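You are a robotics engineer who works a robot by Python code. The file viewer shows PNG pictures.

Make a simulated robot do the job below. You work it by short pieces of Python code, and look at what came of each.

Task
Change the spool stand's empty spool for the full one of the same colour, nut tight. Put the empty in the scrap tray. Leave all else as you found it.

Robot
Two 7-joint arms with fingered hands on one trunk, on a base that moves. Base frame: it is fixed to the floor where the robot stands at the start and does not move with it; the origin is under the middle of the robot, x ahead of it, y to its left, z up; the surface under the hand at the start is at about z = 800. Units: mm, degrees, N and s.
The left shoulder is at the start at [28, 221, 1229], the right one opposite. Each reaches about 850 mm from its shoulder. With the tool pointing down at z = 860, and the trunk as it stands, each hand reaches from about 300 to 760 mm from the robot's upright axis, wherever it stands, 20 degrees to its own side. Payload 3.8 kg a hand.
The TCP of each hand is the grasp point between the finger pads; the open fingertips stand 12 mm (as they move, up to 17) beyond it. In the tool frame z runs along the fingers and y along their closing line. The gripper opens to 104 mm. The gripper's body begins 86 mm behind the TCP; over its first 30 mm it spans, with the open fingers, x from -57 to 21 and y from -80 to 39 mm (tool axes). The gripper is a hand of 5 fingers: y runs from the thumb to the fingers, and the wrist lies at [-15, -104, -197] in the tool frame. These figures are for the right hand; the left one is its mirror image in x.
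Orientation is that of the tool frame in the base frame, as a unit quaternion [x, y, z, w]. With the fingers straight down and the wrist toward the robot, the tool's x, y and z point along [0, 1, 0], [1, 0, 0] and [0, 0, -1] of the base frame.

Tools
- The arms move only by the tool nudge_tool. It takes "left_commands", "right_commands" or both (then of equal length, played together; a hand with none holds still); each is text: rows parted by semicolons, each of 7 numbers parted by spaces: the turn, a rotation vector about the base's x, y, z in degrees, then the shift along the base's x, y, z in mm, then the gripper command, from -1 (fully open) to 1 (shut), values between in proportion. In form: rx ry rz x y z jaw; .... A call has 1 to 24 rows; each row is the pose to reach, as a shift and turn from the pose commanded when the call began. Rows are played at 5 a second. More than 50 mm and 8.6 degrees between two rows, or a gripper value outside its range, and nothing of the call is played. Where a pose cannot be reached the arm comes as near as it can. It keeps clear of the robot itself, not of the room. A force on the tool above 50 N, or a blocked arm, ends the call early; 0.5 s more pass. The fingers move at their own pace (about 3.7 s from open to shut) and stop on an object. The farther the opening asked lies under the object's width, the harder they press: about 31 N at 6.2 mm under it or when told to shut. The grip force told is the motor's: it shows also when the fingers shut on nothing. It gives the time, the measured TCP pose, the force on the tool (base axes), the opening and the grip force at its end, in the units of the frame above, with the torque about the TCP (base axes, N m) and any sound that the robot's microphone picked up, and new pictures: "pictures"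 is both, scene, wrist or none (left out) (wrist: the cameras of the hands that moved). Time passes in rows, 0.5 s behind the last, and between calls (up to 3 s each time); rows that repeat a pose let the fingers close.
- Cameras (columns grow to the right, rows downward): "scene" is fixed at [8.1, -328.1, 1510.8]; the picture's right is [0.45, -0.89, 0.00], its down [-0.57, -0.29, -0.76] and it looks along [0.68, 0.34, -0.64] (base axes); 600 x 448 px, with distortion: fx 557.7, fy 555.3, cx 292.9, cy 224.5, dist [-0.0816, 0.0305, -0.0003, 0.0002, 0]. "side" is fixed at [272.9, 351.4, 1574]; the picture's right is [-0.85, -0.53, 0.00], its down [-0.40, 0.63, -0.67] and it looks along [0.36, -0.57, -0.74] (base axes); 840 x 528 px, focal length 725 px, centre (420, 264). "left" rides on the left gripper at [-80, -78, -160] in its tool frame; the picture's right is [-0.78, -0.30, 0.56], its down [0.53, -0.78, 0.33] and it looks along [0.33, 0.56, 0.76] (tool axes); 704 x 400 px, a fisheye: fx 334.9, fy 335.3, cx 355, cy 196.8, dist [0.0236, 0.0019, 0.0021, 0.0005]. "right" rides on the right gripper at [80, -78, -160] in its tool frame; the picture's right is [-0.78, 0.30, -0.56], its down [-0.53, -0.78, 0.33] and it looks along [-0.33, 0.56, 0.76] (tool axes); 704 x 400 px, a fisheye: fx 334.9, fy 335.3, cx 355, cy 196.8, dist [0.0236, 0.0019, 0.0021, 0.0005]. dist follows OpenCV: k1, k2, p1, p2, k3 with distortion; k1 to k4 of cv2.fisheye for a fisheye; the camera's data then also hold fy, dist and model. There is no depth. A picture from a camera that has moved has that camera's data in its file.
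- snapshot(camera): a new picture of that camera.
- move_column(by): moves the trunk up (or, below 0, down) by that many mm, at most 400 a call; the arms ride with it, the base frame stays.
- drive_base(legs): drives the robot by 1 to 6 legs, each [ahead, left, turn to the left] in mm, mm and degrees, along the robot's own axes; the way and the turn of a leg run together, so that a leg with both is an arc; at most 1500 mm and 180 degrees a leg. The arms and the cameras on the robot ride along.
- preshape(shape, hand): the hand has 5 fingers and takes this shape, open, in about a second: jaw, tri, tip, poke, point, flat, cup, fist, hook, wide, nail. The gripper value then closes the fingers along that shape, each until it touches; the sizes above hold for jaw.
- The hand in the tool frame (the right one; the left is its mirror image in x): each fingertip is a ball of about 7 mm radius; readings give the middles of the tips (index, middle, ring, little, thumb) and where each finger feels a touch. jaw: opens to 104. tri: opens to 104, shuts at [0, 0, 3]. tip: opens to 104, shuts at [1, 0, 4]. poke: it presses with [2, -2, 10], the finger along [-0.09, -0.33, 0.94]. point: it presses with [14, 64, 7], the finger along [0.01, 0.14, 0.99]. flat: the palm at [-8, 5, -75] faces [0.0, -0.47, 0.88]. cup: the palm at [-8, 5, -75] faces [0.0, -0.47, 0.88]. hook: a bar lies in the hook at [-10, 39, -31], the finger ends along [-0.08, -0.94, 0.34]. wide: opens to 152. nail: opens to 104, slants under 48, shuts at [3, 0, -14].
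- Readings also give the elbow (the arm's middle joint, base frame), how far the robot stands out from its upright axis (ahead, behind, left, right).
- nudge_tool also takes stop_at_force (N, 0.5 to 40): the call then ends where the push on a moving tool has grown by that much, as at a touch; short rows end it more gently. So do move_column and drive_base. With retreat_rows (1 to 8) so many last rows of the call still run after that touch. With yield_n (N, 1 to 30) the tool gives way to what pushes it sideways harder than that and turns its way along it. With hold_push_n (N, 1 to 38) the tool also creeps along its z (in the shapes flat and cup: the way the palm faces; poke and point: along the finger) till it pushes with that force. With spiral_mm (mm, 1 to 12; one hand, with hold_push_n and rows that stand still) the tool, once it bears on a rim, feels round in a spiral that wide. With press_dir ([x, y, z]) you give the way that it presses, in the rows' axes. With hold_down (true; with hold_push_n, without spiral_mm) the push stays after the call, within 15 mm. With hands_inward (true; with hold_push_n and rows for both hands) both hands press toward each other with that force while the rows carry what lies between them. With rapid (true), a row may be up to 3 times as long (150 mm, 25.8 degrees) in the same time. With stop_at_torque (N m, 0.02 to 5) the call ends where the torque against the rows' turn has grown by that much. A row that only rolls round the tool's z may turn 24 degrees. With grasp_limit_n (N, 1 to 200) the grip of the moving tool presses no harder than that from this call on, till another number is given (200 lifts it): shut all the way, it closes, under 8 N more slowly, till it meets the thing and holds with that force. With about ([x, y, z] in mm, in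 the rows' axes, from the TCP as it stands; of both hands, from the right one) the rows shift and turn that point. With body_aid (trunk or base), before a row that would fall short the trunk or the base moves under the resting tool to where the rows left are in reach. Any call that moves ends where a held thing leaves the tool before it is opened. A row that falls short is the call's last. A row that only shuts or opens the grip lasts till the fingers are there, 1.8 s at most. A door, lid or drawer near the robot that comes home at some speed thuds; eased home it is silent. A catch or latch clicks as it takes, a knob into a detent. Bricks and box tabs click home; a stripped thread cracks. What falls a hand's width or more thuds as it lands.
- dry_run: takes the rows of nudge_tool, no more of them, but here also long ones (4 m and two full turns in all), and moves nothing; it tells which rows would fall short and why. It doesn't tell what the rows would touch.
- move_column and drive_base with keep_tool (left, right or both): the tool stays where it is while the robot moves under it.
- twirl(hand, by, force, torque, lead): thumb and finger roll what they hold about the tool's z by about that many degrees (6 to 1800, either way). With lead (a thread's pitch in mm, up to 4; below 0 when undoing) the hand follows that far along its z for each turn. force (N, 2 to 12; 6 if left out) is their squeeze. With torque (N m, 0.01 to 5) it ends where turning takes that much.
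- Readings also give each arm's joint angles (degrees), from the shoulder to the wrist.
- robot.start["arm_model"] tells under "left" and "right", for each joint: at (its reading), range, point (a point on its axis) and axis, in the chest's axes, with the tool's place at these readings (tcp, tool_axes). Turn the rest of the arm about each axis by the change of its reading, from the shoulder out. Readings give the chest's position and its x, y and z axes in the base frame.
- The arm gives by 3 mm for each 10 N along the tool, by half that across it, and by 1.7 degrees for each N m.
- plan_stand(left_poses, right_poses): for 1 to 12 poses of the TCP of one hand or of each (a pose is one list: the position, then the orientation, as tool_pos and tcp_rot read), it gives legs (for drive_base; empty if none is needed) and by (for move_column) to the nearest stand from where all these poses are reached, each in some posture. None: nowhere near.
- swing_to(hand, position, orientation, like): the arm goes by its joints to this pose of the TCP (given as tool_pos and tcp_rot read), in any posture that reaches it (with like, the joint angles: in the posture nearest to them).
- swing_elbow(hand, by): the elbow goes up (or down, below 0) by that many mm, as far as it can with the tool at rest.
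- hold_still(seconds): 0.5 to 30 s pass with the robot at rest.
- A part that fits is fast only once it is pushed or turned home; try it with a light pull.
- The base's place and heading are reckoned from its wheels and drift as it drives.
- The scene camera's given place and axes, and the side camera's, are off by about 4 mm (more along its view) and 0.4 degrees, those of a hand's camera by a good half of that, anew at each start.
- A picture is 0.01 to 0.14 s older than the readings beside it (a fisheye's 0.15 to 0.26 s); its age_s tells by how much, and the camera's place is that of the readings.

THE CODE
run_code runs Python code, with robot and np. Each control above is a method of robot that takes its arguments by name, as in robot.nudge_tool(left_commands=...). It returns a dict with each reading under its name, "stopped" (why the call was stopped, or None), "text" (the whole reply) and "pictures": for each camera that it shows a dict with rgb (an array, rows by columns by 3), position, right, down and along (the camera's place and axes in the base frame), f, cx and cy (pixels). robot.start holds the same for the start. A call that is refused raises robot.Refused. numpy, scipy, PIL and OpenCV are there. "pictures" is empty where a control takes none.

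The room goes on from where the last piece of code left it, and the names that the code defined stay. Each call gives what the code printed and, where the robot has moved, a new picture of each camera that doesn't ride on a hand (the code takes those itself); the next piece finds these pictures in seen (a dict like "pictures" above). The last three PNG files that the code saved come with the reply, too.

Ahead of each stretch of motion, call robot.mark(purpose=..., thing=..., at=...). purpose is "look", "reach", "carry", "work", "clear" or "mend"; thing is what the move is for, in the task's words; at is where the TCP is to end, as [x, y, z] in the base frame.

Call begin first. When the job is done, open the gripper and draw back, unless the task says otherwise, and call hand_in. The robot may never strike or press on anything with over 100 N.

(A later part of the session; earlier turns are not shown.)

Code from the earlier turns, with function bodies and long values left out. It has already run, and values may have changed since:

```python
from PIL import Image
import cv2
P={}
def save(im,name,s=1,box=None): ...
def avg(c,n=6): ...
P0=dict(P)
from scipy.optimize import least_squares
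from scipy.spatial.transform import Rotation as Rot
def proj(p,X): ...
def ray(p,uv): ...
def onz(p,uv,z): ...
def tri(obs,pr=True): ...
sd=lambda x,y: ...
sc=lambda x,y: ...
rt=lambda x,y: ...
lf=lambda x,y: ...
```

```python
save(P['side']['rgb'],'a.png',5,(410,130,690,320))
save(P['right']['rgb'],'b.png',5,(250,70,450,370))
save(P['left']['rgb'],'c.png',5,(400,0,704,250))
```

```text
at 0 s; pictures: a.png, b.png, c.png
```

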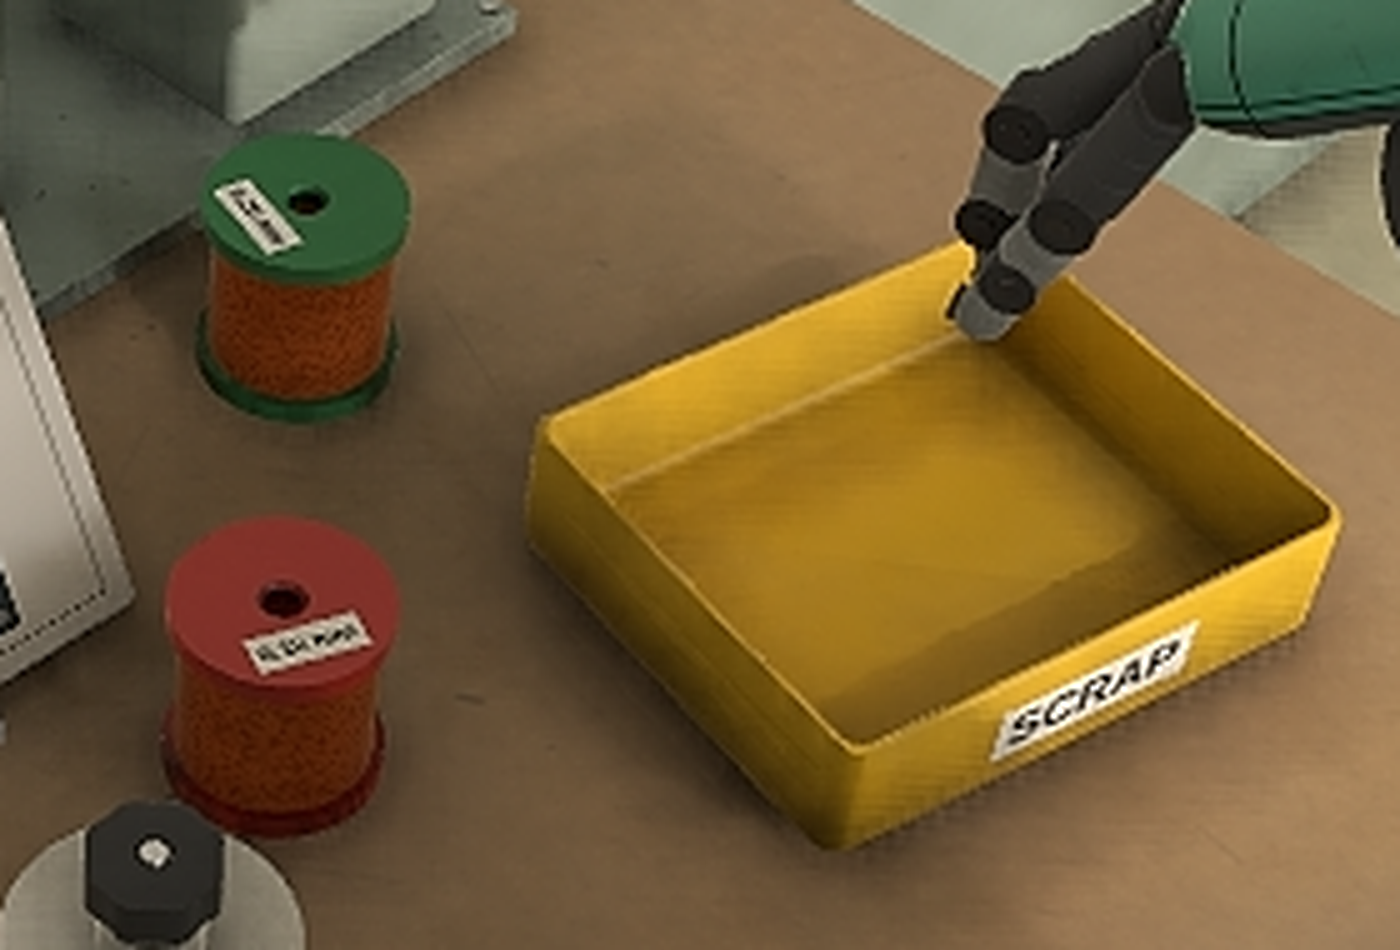

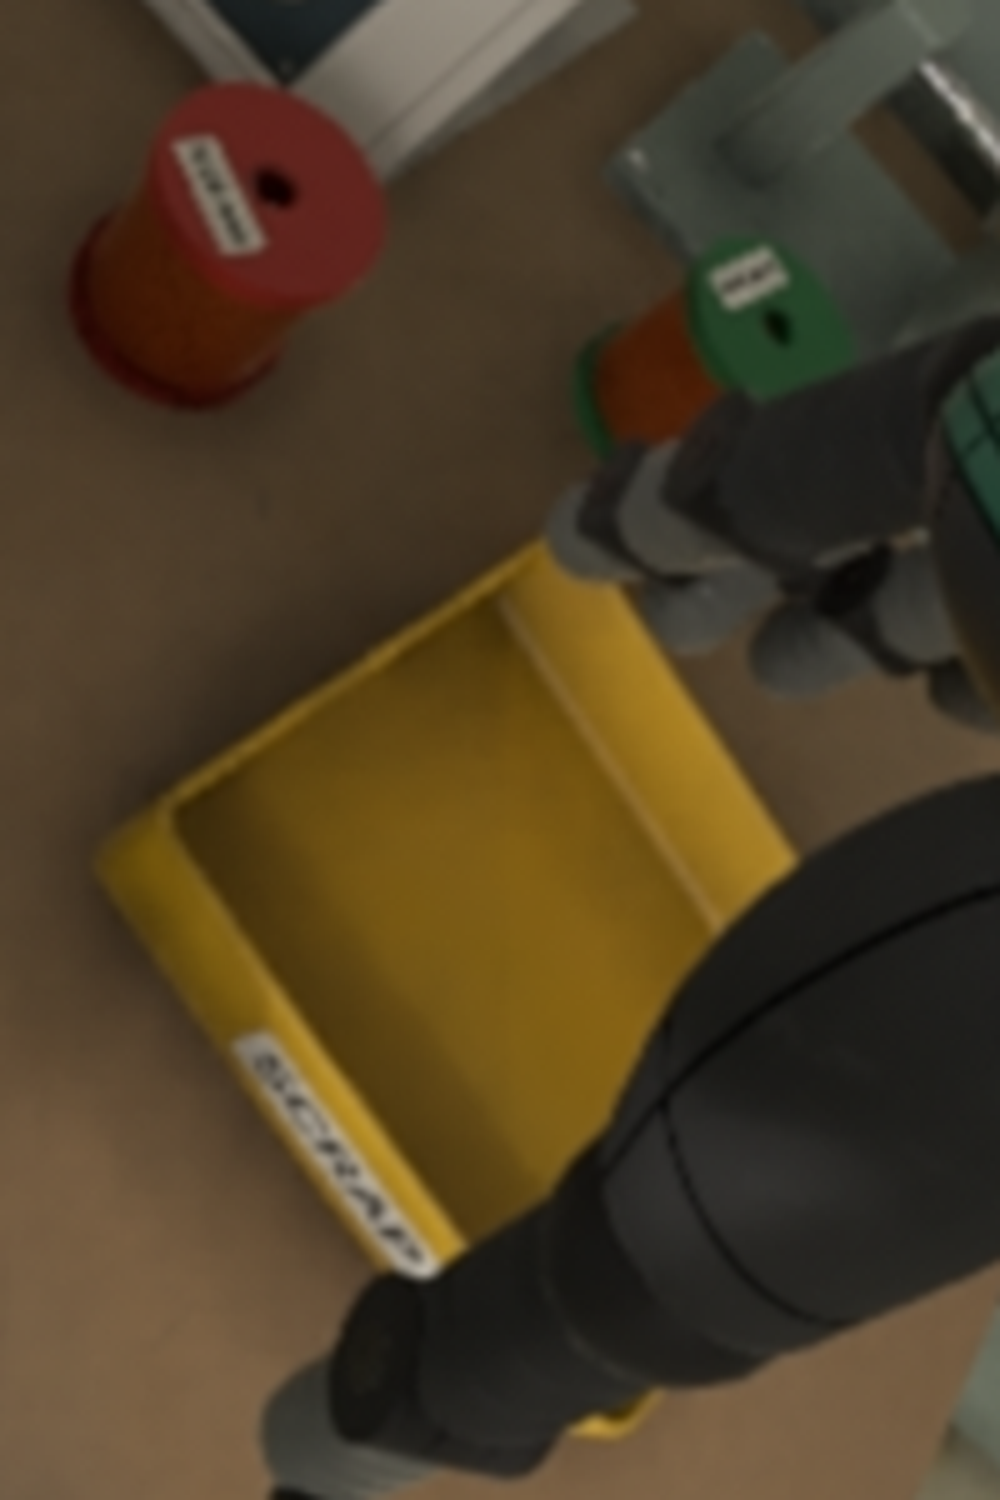

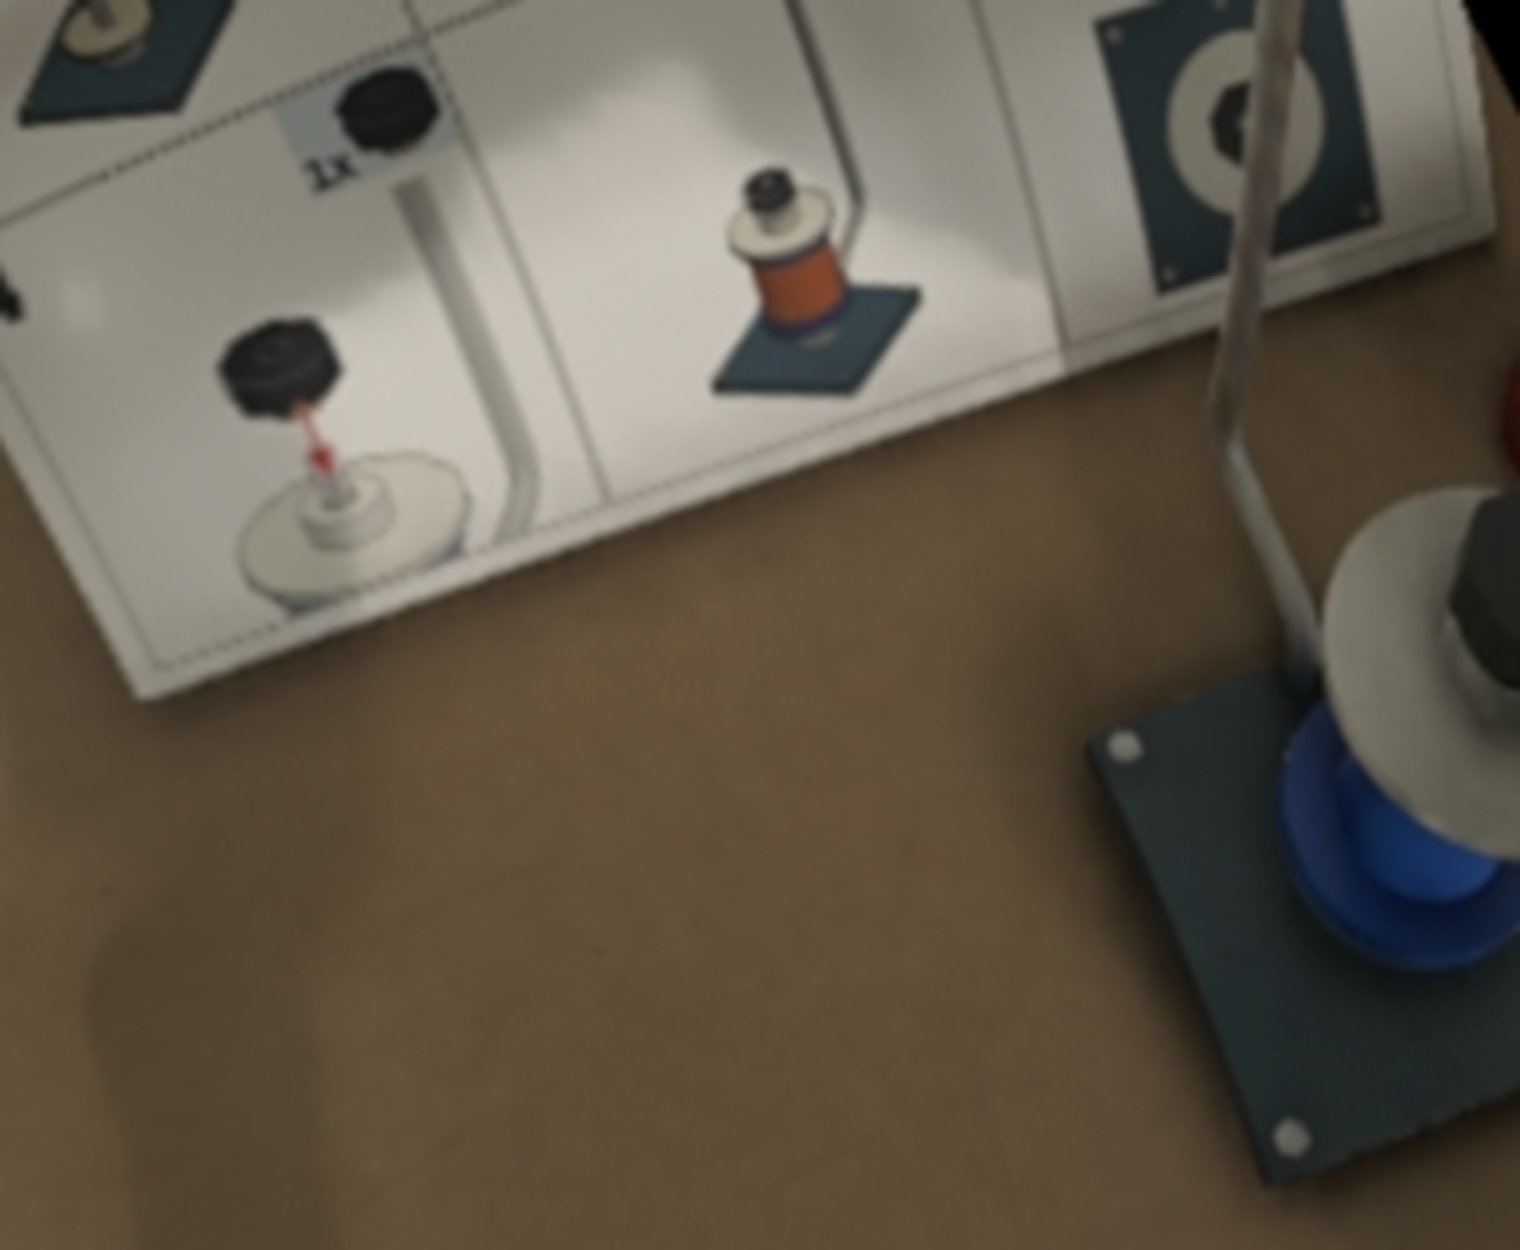

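```python
for c in P0: P0[c]['cam']=c
s2=lambda x,y:(P0['side'],(410+x/5,130+y/5))
s3=lambda x,y:(P0['side'],(120+x/5,60+y/5))
sf=lambda x,y:(P0['side'],(x/2,y/2))
r2=lambda x,y:(P0['right'],(250+x/5,70+y/5))
rf=lambda x,y:(P0['right'],(x/2,y/2))
l2=lambda x,y:(P0['left'],(400+x/5,y/5))
OBS={
'nut':[sd(566,284),sc(300,914),rt(650,121)],
'b1':[sd(541,1029),sc(120,1131),rt(137,565),l2(1291,1138)],
'b2':[sd(925,715),sc(305,1266),rt(462,946)],
'b3':[sd(178,690),l2(1124,746)],
'b4':[sc(459,1119),rt(861,678)],
'ring':[sc(480,590),s3(1320,692)],
'red':[s2(285,600),r2(276,188)],
'green':[s2(308,201),r2(778,326),sc(1120,1087)],
'blue':[(P0['left'],(400+352/8,300+426/8)),(P0['scene'],(136.0,259.3))],
'pBL':[sc(76,648),l2(139,698)],
'pBR':[s2(134,600),l2(1495,234)],
'pTL':[sc(295,77),sf(94,372)],
'pTR':[sc(1122,427),sf(732,96)],
'pX1':[sc(392,514),s3(550,981),l2(422,35)],
'pX2':[sc(634,645),s3(1005,739)],
'pa':[sc(645,801),s3(1190,871),l2(1114,35),rf(621,47)],
'pb':[sc(774,876),s3(1376,764),rf(679,107)],
'pc':[sc(584,933),l2(1169,274),rf(562,105)],
'pd':[sc(707,1011),l2(1366,210),r2(286,69)],
'trayFL':[s2(855,751),r2(168,808)],
'lab':[s2(1003,716),r2(268,1034)],
'wb':[sc(1022,996),r2(634,157)],
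'pn':[sc(237,577),l2(280,368),sf(406,656)],
}
CAL={c:np.zeros(6) for c in P0}
def cal(p,v=None):
    v=CAL[p['cam']] if v is None else v
    M=np.stack([p['right'],p['down'],p['along']],1)
    q=dict(p);q['position']=p['position']+M@v[:3]
    M2=M@Rot.from_rotvec(np.radians(v[3:])).as_matrix()
    q['right'],q['down'],q['along']=M2.T
    return q
KNOWN=[]
def ba(pr=True):
    names=list(OBS);cams=list(CAL)
    X0=np.array([tri(OBS[n],False) for n in names])
    sig={'scene':[3,3,5,.3,.3,.3],'side':[3,3,5,.3,.3,.3],'left':[1.7,1.7,2.5,.18,.18,.18],'right':[1.7,1.7,2.5,.18,.18,.18]}
    def res(z):
        V={c:z[6*i:6*i+6] for i,c in enumerate(cams)};X=dict(zip(names,z[24:].reshape(-1,3)))
        r=[V[c]/sig[c] for c in cams]
        for n in names:
            for p,uv in OBS[n]: r.append((proj(cal(p,V[p['cam']]),X[n])[0]-uv)/0.4)
        for (p,uv),Xk,s in KNOWN: r.append((proj(cal(p,V[p['cam']]),Xk)[0]-uv)/s)
        B=np.array([X[k] for k in['b1','b2','b3','b4']])
        r.append((B[:,2]-B[:,2].mean())/0.1); r.append((B[0]+B[3]-B[1]-B[2])/0.2)
        r.append((B.mean(0)-X['nut'])[:2]/0.3)
        return np.concatenate(r)
    s=least_squares(res,np.r_[np.zeros(24),X0.ravel()],loss='soft_l1')
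    for i,c in enumerate(cams): CAL[c]=s.x[6*i:6*i+6]
    X=dict(zip(names,s.x[24:].reshape(-1,3)))
    cov=np.linalg.inv(s.jac.T@s.jac);sd_=np.sqrt(np.diag(cov))[24:].reshape(-1,3)
    if pr:
        print(s.cost,{c:v.round(2) for c,v in CAL.items()})
        for i,n in enumerate(names): print(n,X[n].round(1),sd_[i].round(1),[float(np.linalg.norm(proj(cal(p),X[n])[0]-uv).round(1)) for p,uv in OBS[n]])
    return X
X=ba()
def tips(r,h): return np.array(r[h+'_tool_pos'])+Rot.from_quat(r[h+'_tcp_rot']).apply(np.array(r[h+'_fingertips']))
from PIL import ImageDraw
def circ(c,r,n=72):
    t=np.linspace(0,2*np.pi,n);return np.array(c)+r*np.stack([np.cos(t),np.sin(t),0*t],1)
def over(p,name,s,box,curves=[],balls=[]):
    im=Image.fromarray(p['rgb']).crop(box);im=im.resize((int(im.width*s),int(im.height*s)),Image.LANCZOS)
    d=ImageDraw.Draw(im);q=cal(p)
    for c in curves:
        u=(proj(q,c)-box[:2])*s
        for a in u: d.ellipse([a[0]-1,a[1]-1,a[0]+1,a[1]+1],fill=(255,255,0))
    for c,r in balls:
        u=(proj(q,c)[0]-box[:2])*s;rr=r/np.linalg.norm(c-q['position'])*q['f']*s
        d.ellipse([u[0]-rr,u[1]-rr,u[0]+rr,u[1]+rr],outline=(255,0,0))
    im.save(name)
B=[(t,7) for h in['left','right'] for t in tips(robot.start,h)]
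over(P0['side'],'a.png',7,(580,120,740,250),[],B)
over(P0['scene'],'b.png',9,(110,100,210,200),[],B)
over(P0['right'],'c.png',4,(280,120,500,400),[],B)
```

```text
14.07077001951831 {'scene': array([ 2.43, -0.56,  0.71,  0.18,  0.24, -0.58]), 'side': array([ 1.37, -0.69, -2.96,  0.06, -0.01, -0.26]), 'left': array([-0.1 ,  1.05, -0.62,  0.02, -0.  ,  0.1 ]), 'right': array([-0.15, -0.57,  1.79, -0.13, -0.11,  0.19])}
nut [ 532.2 -106.8  934.9] [2.1 1.5 2.6] [0.1, 0.2, 0.1]
b1 [498.3 -48.6 815.5] [2.  1.5 3.2] [0.1, 0.1, 0.3, 0.0]
b2 [ 473.6 -140.9  815.5] [1.9 1.6 3.2] [0.3, 0.1, 0.1]
b3 [590.8 -73.1 815.5] [2.3 1.6 3.2] [0.1, 0.3]
b4 [ 566.1 -165.4  815.5] [2.3 1.7 3.2] [0.1, 0.1]
ring [ 623.6 -130.8 1029.2] [2.4 1.6 2.3] [0.1, 0.1]
red [ 576.2 -249.9  866.4] [2.4 1.9 3.2] [0.0, 0.0]
green [ 652.5 -395.7  867.3] [3.  2.7 3.4] [0.1, 0.2, 0.2]
blue [496.  206.7 865.2] [2.  2.2 3.4] [0.1, 0.2]
pBL [766.3 123.7 807.2] [4.  2.1 4.5] [0.2, 0.1]
pBR [ 637.4 -273.8  810.5] [4.5 7.3 8.6] [0.0, 0.0]
pTL [ 906.8   78.1 1068.2] [4.2 2.  2.6] [0.2, 0.1]
pTR [ 780.7 -321.5 1068.2] [3.4 2.4 2.4] [0.0, 0.0]
pX1 [787.6 -32.6 928.4] [3.4 1.7 3. ] [0.2, 0.2, 0.1]
pX2 [ 747.5 -161.   927.9] [3.2 1.9 3. ] [0.0, 0.0]
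pa [ 710.1 -185.8  878.4] [3.  1.9 3.1] [0.4, 0.1, 0.1, 0.4]
pb [ 690.3 -246.8  879.8] [3.  2.  3.2] [0.0, 0.2, 0.2]
pc [ 679.4 -176.2  823.6] [2.9 1.9 3.5] [0.3, 0.3, 0.9]
pd [ 659.4 -237.2  823.7] [2.8 2.  3.4] [0.1, 0.2, 0.3]
trayFL [ 429.1 -298.8  850. ] [2.1 2.2 3.8] [0.9, 0.5]
lab [ 402.2 -344.9  834.5] [2.  2.6 4. ] [0.3, 0.2]
wb [ 744.8 -354.2  809. ] [5.2 2.7 4.9] [0.4, 0.4]
pn [778.7  40.7 872.1] [3.5 1.8 3.4] [0.2, 0.2, 0.1]
at 0 s; pictures: a.png, b.png, c.png
```

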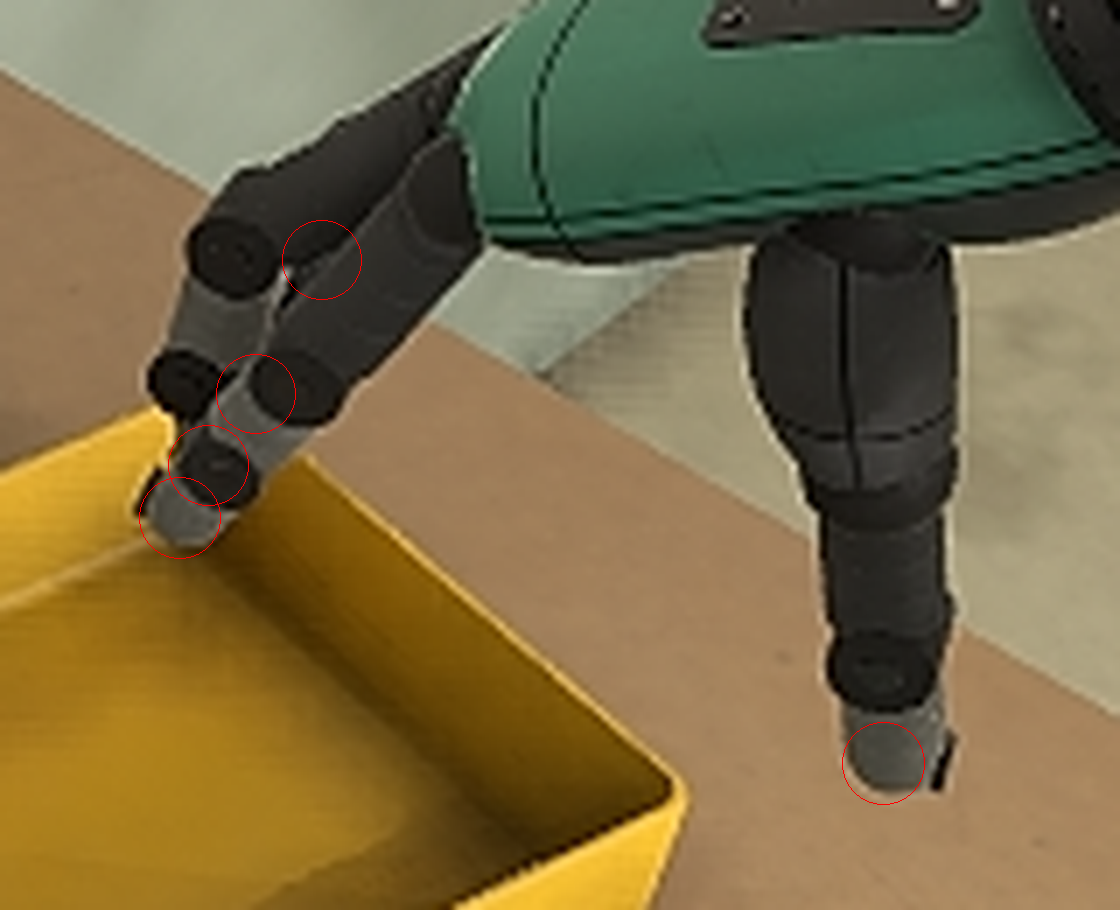

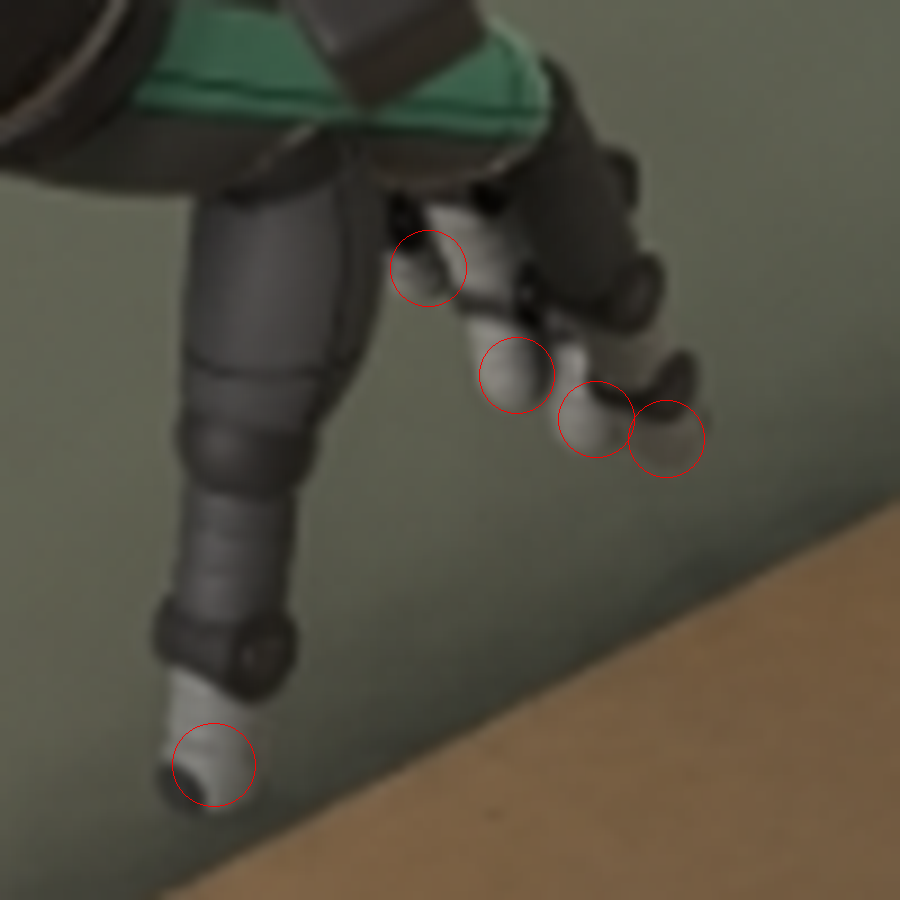

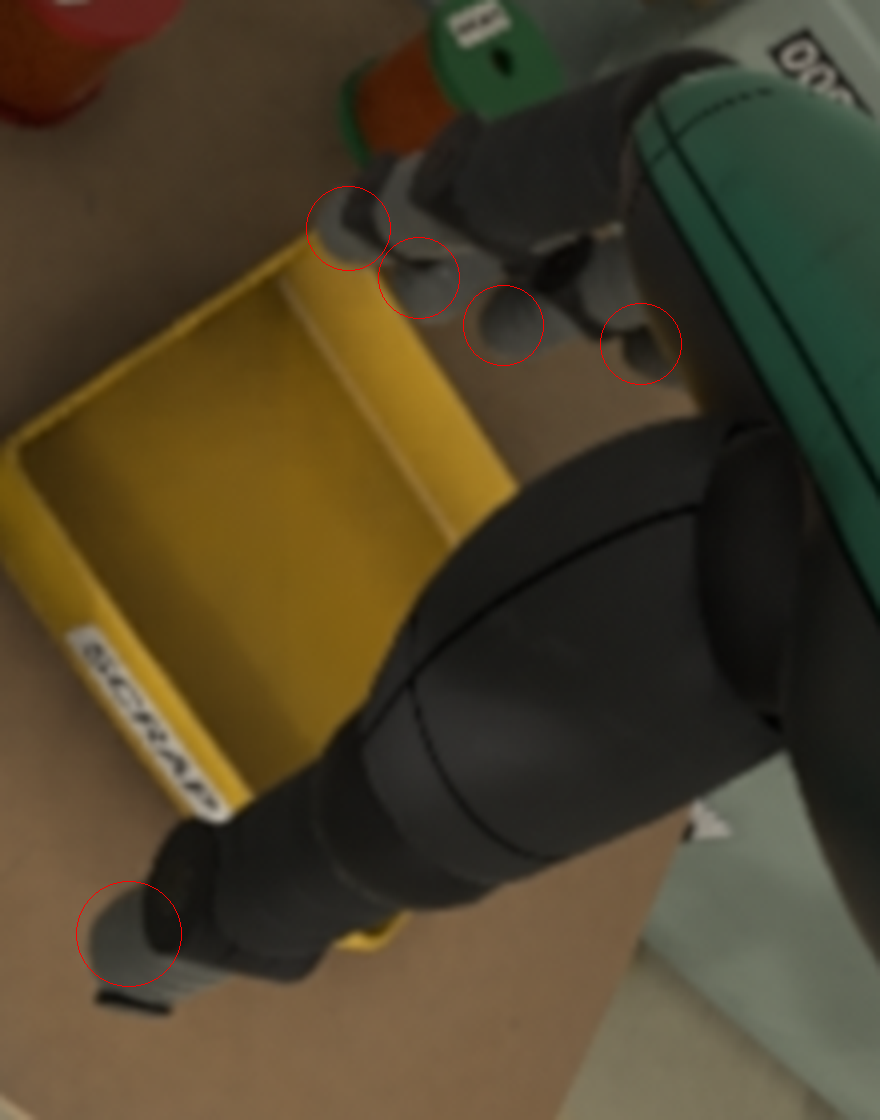

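```python
TR=tips(robot.start,'right');TL=tips(robot.start,'left')
KNOWN[:]=[((P0['side'],(580+187/7,120+510/7)),TR[0],0.8),((P0['side'],(580+893/7,120+754/7)),TR[4],0.8),
((P0['scene'],(110+216/9,100+768/9)),TL[4],0.7),((P0['scene'],(110+516/9,100+376/9)),TL[2],0.7),((P0['scene'],(110+597/9,100+419/9)),TL[1],0.7),
((P0['right'],(280+355/4,120+229/4)),TR[0],2),((P0['right'],(280+432/4,120+284/4)),TR[1],2),((P0['right'],(280+518/4,120+320/4)),TR[2],2),((P0['right'],(280+142/4,120+942/4)),TR[4],2)]
X=ba()
def fitc(obs,c=None,z=None,r=None,x0=(532,-107,900,30)):
    def un(v):
        v=np.array(v)
        if c is not None: v[:2]=c[:2]
        if z is not None: v[2]=z
        if r is not None: v[3]=r
        return v
    def res(v):
        v=un(v);return [np.linalg.norm(onz(cal(p),uv,v[2])[:2]-v[:2])-v[3] for p,uv in obs]
    s=least_squares(res,x0);print(un(s.x).round(1),np.abs(s.fun).max().round(2));return un(s.x)
N=X['nut']
print('disc');fitc([sd(350,410),sd(778,410),sd(400,305),sd(730,300),sd(565,580),rt(366,270),rt(829,300),rt(620,468),rt(440,140),rt(790,215),sc(200,970),sc(396,972)],c=N)
print('nut top');fitc([sd(468,268),sd(520,215),sd(603,211),sd(664,258),sd(665,318),sd(605,360),sd(520,360),sd(470,318)],z=N[2])
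print('nut bottom');fitc([sd(524,405),sd(600,410),sd(657,370),sd(472,360),rt(522,192),rt(545,250),rt(625,280),rt(720,240)],c=N)
print('hub bottom');fitc([sd(565,461),sd(510,442),sd(620,445),sd(489,405),sd(640,410)],c=N)
print('low flange');fitc([sd(376,620),sd(733,620),sd(555,762),rt(346,530),rt(705,550)],c=N)
print('core');fitc([sd(565,707),sd(668,625),sd(466,640),rt(418,510),rt(530,610)],c=N)
print('lower disc');fitc([sd(555,798),rt(530,712),sd(440,755),sd(670,757)],c=N)
lb=lambda x,y:(P0['left'],(400+x/8,300+y/8));sb=lambda x,y:(P0['scene'],(100+x/10,230+y/10))
print('blue top');bt=fitc([lb(120,430),lb(360,173),lb(355,672),lb(190,255),lb(185,595),sb(170,310),sb(400,163),sb(550,270),sb(270,195)],x0=(496,207,865,30))
print('blue bottom');fitc([lb(708,390),sb(390,684),sb(520,645),sb(290,657)],c=bt,r=bt[3],x0=(496,207,800,30))
for uv in [(545,425),(855,751),(1338,515)]: print(onz(cal(P0['side']),s2(*uv)[1],849).round())
```

```text
15.938290696167744 {'scene': array([ 2.1 , -0.41,  2.15,  0.18,  0.23, -0.5 ]), 'side': array([ 0.79, -0.4 , -2.24,  0.  , -0.04, -0.2 ]), 'left': array([-0.33,  1.22,  0.58,  0.02, -0.05,  0.16]), 'right': array([-1.57, -0.87,  2.83, -0.1 , -0.14,  0.28])}
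nut [ 532.7 -105.7  933.9] [1.2 0.7 1.6] [0.1, 0.2, 0.1]
b1 [499.  -47.4 814.5] [1.1 0.7 2.1] [0.1, 0.1, 0.3, 0.1]
b2 [ 474.2 -139.7  814.5] [1.  0.8 2.1] [0.3, 0.1, 0.1]
b3 [591.4 -72.  814.5] [1.5 0.8 2.1] [0.1, 0.3]
b4 [ 566.6 -164.2  814.5] [1.4 0.8 2.1] [0.1, 0.1]
ring [ 624.1 -130.  1028.2] [1.6 0.9 1.4] [0.1, 0.1]
red [ 576.8 -248.8  865.2] [1.5 1.1 2.1] [0.1, 0.1]
green [ 653.  -394.7  865.8] [2.1 1.8 2.3] [0.1, 0.2, 0.2]
blue [496.7 207.6 864.8] [1.3 1.6 2.4] [0.1, 0.2]
pBL [767.  124.7 806.4] [3.2 1.5 3.5] [0.1, 0.1]
pBR [ 637.6 -272.1  809.8] [4.1 7.1 8.4] [0.0, 0.0]
pTL [ 907.5   78.7 1067.3] [3.3 1.2 1.7] [0.2, 0.1]
pTR [ 781.1 -320.8 1066.8] [2.5 1.5 1.5] [0.0, 0.0]
pX1 [788.2 -31.8 927.5] [2.5 0.9 2.1] [0.2, 0.2, 0.1]
pX2 [ 748.  -160.1  926.8] [2.3 1.  2. ] [0.0, 0.0]
pa [ 710.6 -184.8  877.3] [2.1 1.  2.1] [0.4, 0.1, 0.1, 0.4]
pb [ 690.8 -245.8  878.6] [2.1 1.1 2.1] [0.1, 0.2, 0.2]
pc [ 679.9 -175.1  822.5] [2.1 1.  2.5] [0.3, 0.3, 0.9]
pd [ 659.9 -236.1  822.5] [2.  1.1 2.4] [0.1, 0.2, 0.3]
trayFL [ 429.6 -297.6  848.6] [1.1 1.4 2.7] [0.8, 0.4]
lab [ 402.6 -343.5  833.1] [1.  1.7 2.8] [0.4, 0.3]
wb [ 745.2 -353.1  807.7] [4.7 1.8 4.2] [0.4, 0.4]
pn [779.3  41.6 871.3] [2.6 1.  2.4] [0.2, 0.2, 0.1]
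disc
[ 532.7 -105.7  901.4   36.3] 1.31
nut top
[ 532.4 -105.5  933.9   17. ] 0.53
nut bottom
[ 532.7 -105.7  917.6   15.4] 1.42
hub bottom
[ 532.7 -105.7  903.2   12.8] 0.54
low flange
[ 532.7 -105.7  842.2   31.5] 0.44
core
[ 532.7 -105.7  842.1   19. ] 2.42
lower disc
[ 532.7 -105.7  825.    27.5] 0.29
blue top
[496.6 206.8 865.9  31.5] 0.43
blue bottom
[496.6 206.8 803.1  31.5] 0.47
[ 555. -363.  849.]
[ 429. -296.  849.]
[ 350. -451.  849.]
at 0 s; pictures: none, as the robot has not moved
```

```python
ang=[]
for o in [sd(468,268),sd(520,215),sd(603,211),sd(664,258),sd(665,318),sd(605,360),sd(520,360),sd(470,318)]:
    d=onz(cal(o[0]),o[1],N[2])-N;ang.append(np.degrees(np.arctan2(d[1],d[0]))%45)
print(np.round(ang,1))
for uv in [(47,246),(150,340),(265,445)]: print(onz(cal(P0['scene']),uv,803).round())
R0=Rot.from_matrix(np.array([[0,1,0],[1,0,0],[0,0,-1]]).T)
def Ry(yaw): return Rot.from_euler('z',yaw,degrees=True)*R0
def fmt(rows): return '; '.join(' '.join('%.3f'%x for x in r) for r in rows)
last=robot.start
CMD={h:[np.array(last[h+'_tool_pos'],float),Rot.from_quat(last[h+'_tcp_rot']),-1.0] for h in['left','right']}
def row(h,p,R,g): return [*np.degrees((R*CMD[h][1].inv()).as_rotvec()),*(np.array(p)-CMD[h][0]),g]
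def dry(h,L): 
    r=robot.dry_run(**{h+'_commands':fmt([row(h,p,Ry(y),0) for p,y in L])});print(h,r['text'])
for y in [-15,-35,-60]:
    dry('left',[((532.7,-105.7,980),y),((532.7,-105.7,928),y)])
for y in [0,15,30]:
    dry('right',[((532.7,-105.7,980),y),((532.7,-105.7,900),y),((532.7,-105.7,980),y),((520,50,980),y),((520,50,817),y),((532.7,-105.7,1020),y),((453,-407,1000),y-30),((453,-407,868),y-30),((453,-407,960),y-30),((497,207,960),y+15),((497,207,865),y+15),((497,207,1020),y+15),((532.7,-105.7,1020),y)])
```

```text
[20.4 13.9 10.2  6.5  8.5  8.1  6.3 11.7]
[493. 434. 803.]
[406. 119. 803.]
[ 334. -130.  803.]
left every row is in reach
left fingertips at the last pose, as now bent (base frame): [[587.0, -126.0, 925.0], [592.0, -110.0, 924.0], [597.0, -94.0, 928.0], [598.0, -79.0, 947.0], [475.0, -90.0, 926.0]]
left every row is in reach
left fingertips at the last pose, as now bent (base frame): [[576.0, -144.0, 925.0], [587.0, -130.0, 924.0], [597.0, -117.0, 928.0], [604.0, -103.0, 947.0], [484.0, -72.0, 926.0]]
left every row is in reach
left fingertips at the last pose, as now bent (base frame): [[556.0, -159.0, 925.0], [571.0, -151.0, 924.0], [586.0, -143.0, 928.0], [598.0, -133.0, 947.0], [503.0, -54.0, 926.0]]
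right right hand would fall short: row 10, 12, 13 (row 10: the arm would meet the other arm; short by 19.0 mm and 1.0 degrees; another posture of the arm reaches the last pose; with body_aid the robot looks for a place from which the rows are in reach)
right fingertips at the last pose, as now bent (base frame): [[590.0, -100.0, 1017.0], [591.0, -117.0, 1016.0], [591.0, -134.0, 1020.0], [589.0, -149.0, 1039.0], [473.0, -106.0, 1018.0]]
right right hand would fall short: row 12, 13 (row 12: the arm would meet the other arm; short by 43.0 mm and 0.0 degrees; another posture of the arm reaches the last pose; with body_aid the robot looks for a place from which the rows are in reach)
right fingertips at the last pose, as now bent (base frame): [[586.0, -85.0, 1017.0], [592.0, -101.0, 1016.0], [596.0, -117.0, 1020.0], [598.0, -132.0, 1039.0], [475.0, -121.0, 1018.0]]
right right hand would fall short: row 12 (row 12: the arm would meet the other arm; short by 41.0 mm and 0.0 degrees; another posture of the arm reaches the last pose; with body_aid the robot looks for a place from which the rows are in reach)
right fingertips at the last pose, as now bent (base frame): [[579.0, -71.0, 1017.0], [588.0, -86.0, 1016.0], [597.0, -100.0, 1020.0], [603.0, -114.0, 1039.0], [481.0, -135.0, 1018.0]]
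at 0 s; pictures: scene, side
```

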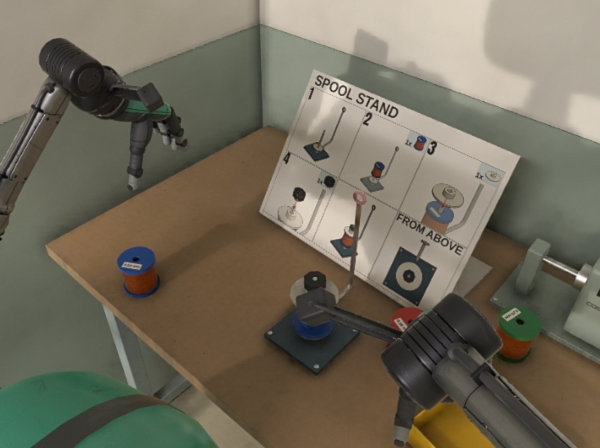

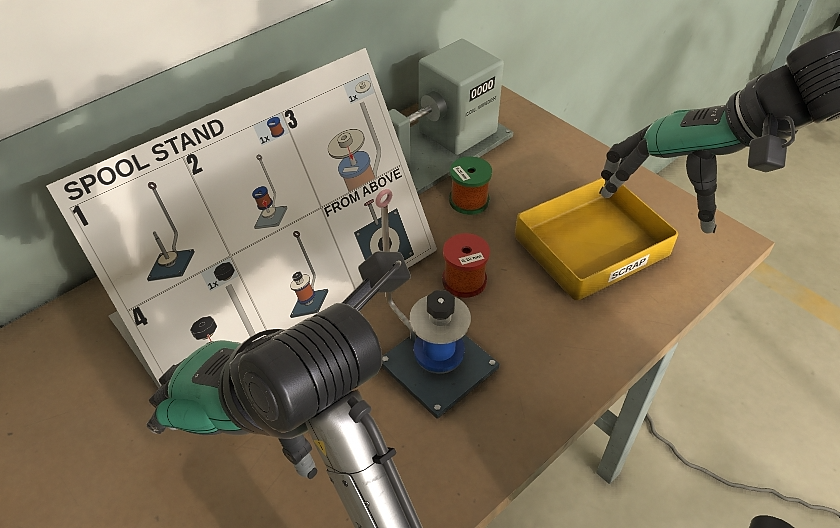

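```python
from scipy.spatial.transform import Slerp
from scipy.interpolate import PchipInterpolator
def G(w): return float(np.clip(1-2*w/104,-1,1))
def show(r,h):
    print('t',r['clock'],'stopped',r['stopped'])
    for k in r:
        if k.startswith(h+'_'): print(' ',k,r[k])
    e=(Rot.from_quat(r[h+'_tcp_rot'])*R0.inv()).as_euler('zyx',degrees=True);print('  yaw,ry,rx',e.round(2))
    for k in r:
        if k not in robot.start and not k.startswith(('left_','right_')): print(' ',k,r[k])
    print('  TEXT:',[l for l in r['text'].split('\n') if not l.startswith(('left_','right_','chest','trunk travel','robot x','stands out','clock'))])
def plan(h,W,step=40,rad=25,nmin=3):
    # W: list of (pos, R, g); polyline with rounded corners, eased
    pts=[CMD[h][0]]+[np.array(w[0],float) for w in W];Rs=[CMD[h][1]]+[w[1] for w in W];gs=[CMD[h][2]]+[w[2] for w in W]
    L=[max(np.linalg.norm(pts[i+1]-pts[i]),np.degrees((Rs[i+1]*Rs[i].inv()).magnitude())*6,1e-3) for i in range(len(W))]
    S=np.r_[0,np.cumsum(L)];sl=Slerp(S,Rot.concatenate(Rs));pts=np.array(pts)
    lin=lambda s:np.array([np.interp(s,S,pts[:,k]) for k in range(3)])
    def pos(s):
        for i in range(1,len(S)-1):
            d=min(rad,L[i-1]/2,L[i]/2)
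            if abs(s-S[i])<d:
                t=(s-S[i]+d)/(2*d);return (1-t)**2*lin(S[i]-d)+2*t*(1-t)*pts[i]+t*t*lin(S[i]+d)
        return lin(s)
    n=nmin
    while True:
        v=np.minimum(1,np.minimum(np.arange(n)+.7,n-np.arange(n)-.5)/3);v=v/v.sum()*S[-1]
        if v.max()<=step or n>=24:break
        n+=1
    ss=np.minimum(np.cumsum(v),S[-1])
    return [(pos(s),sl(s),float(np.interp(s,S,gs))) for s in ss]
def play(h,T,pr=True,**kw):
    global last
    r=robot.nudge_tool(**{h+'_commands':fmt([row(h,*t) for t in T])},**kw);last=r
    if r['stopped'] or 'hold_push_n' in kw or 'yield_n' in kw:
        CMD[h]=[np.array(r[h+'_tool_pos'],float),T[-1][1],T[-1][2]]
    else: CMD[h]=[np.array(T[-1][0],float),T[-1][1],T[-1][2]]
    if pr: show(r,h)
    return r
def go(h,W,step=40,rad=25,nmin=3,pr=True,**kw): return play(h,plan(h,W,step,rad,nmin),pr,**kw)
def pic(c,n=4):
    p=avg(c,n);p['cam']=c;return p
dry('left',[((532.7,-105.7,980),-14),((532.7,-105.7,928),-14),((532.7,-105.7,928),20),((532.7,-105.7,928),-50)])
robot.mark(purpose='reach',thing='nut',at=[532.7,-105.7,929])
r=robot.preshape(shape='tip',hand='left');show(r,'left')
r=go('left',[((532.7,-105.7,1005),Ry(-14),G(58)),((532.7,-105.7,962),Ry(-14),G(54))],rad=40)
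P1={c:pic(c) for c in P0}
save(P1['left']['rgb'],'a.png',4,(200,120,500,400))
save(P1['right']['rgb'],'b.png',7,(110,0,290,160))
save(P1['scene']['rgb'],'c.png',6,(240,180,400,380))
```

```text
left every row is in reach
left fingertips at the last pose, as now bent (base frame): [[565.0, -154.0, 925.0], [579.0, -144.0, 924.0], [592.0, -133.0, 928.0], [602.0, -121.0, 947.0], [494.0, -60.0, 926.0]]
t 0.9 stopped None
  left_tool_pos [553.4, 172.6, 1034.2]
  left_tcp_rot [0.707, 0.707, -0.001, 0.0]
  left_contact_force [-0.2, 0.1, 0.4]
  left_wrist_torque [0.02, 0.03, -0.03]
  left_gripper_width 103.3
  left_gripper_force 0.2
  left_shape tip
  left_fingertips [[-0.4, 58.4, 3.6], [9.5, -4.4, -41.8], [25.6, -7.8, -50.8], [36.7, -8.9, -55.8], [0.2, -59.4, 2.0]]
  left_joint angles [39.1, 11.8, -13.4, 106.0, 11.3, -101.5, 16.3]
  left_elbow [215.4, 274.1, 1012.0]
  yaw,ry,rx [ 0.    0.08 -0.08]
  TEXT: []
t 4.1 stopped None
  left_tool_pos [532.5, -106.1, 961.9]
  left_tcp_rot [0.789, 0.615, 0.001, 0.002]
  left_contact_force [0.2, 0.6, 0.1]
  left_wrist_torque [-0.01, 0.03, 0.04]
  left_gripper_width 54.0
  left_gripper_force 0.1
  left_shape tip
  left_fingertips [[0.1, 33.4, 4.6], [8.7, -5.0, -47.2], [24.7, -7.4, -55.5], [37.1, -8.6, -60.6], [0.1, -34.9, 2.2]]
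  left_joint angles [57.1, 2.3, -58.4, 83.8, 20.5, -83.8, 45.9]
  left_elbow [272.9, 207.6, 1065.1]
  yaw,ry,rx [-14.13  -0.23  -0.11]
  left joints allow a turn about the tool's z of [100.0, -70.0]
  TEXT: ["left joints allow a turn about the tool's z of: [100.0, -70.0]"]
at 4 s; pictures: scene, side, a.png, b.png, c.png
```

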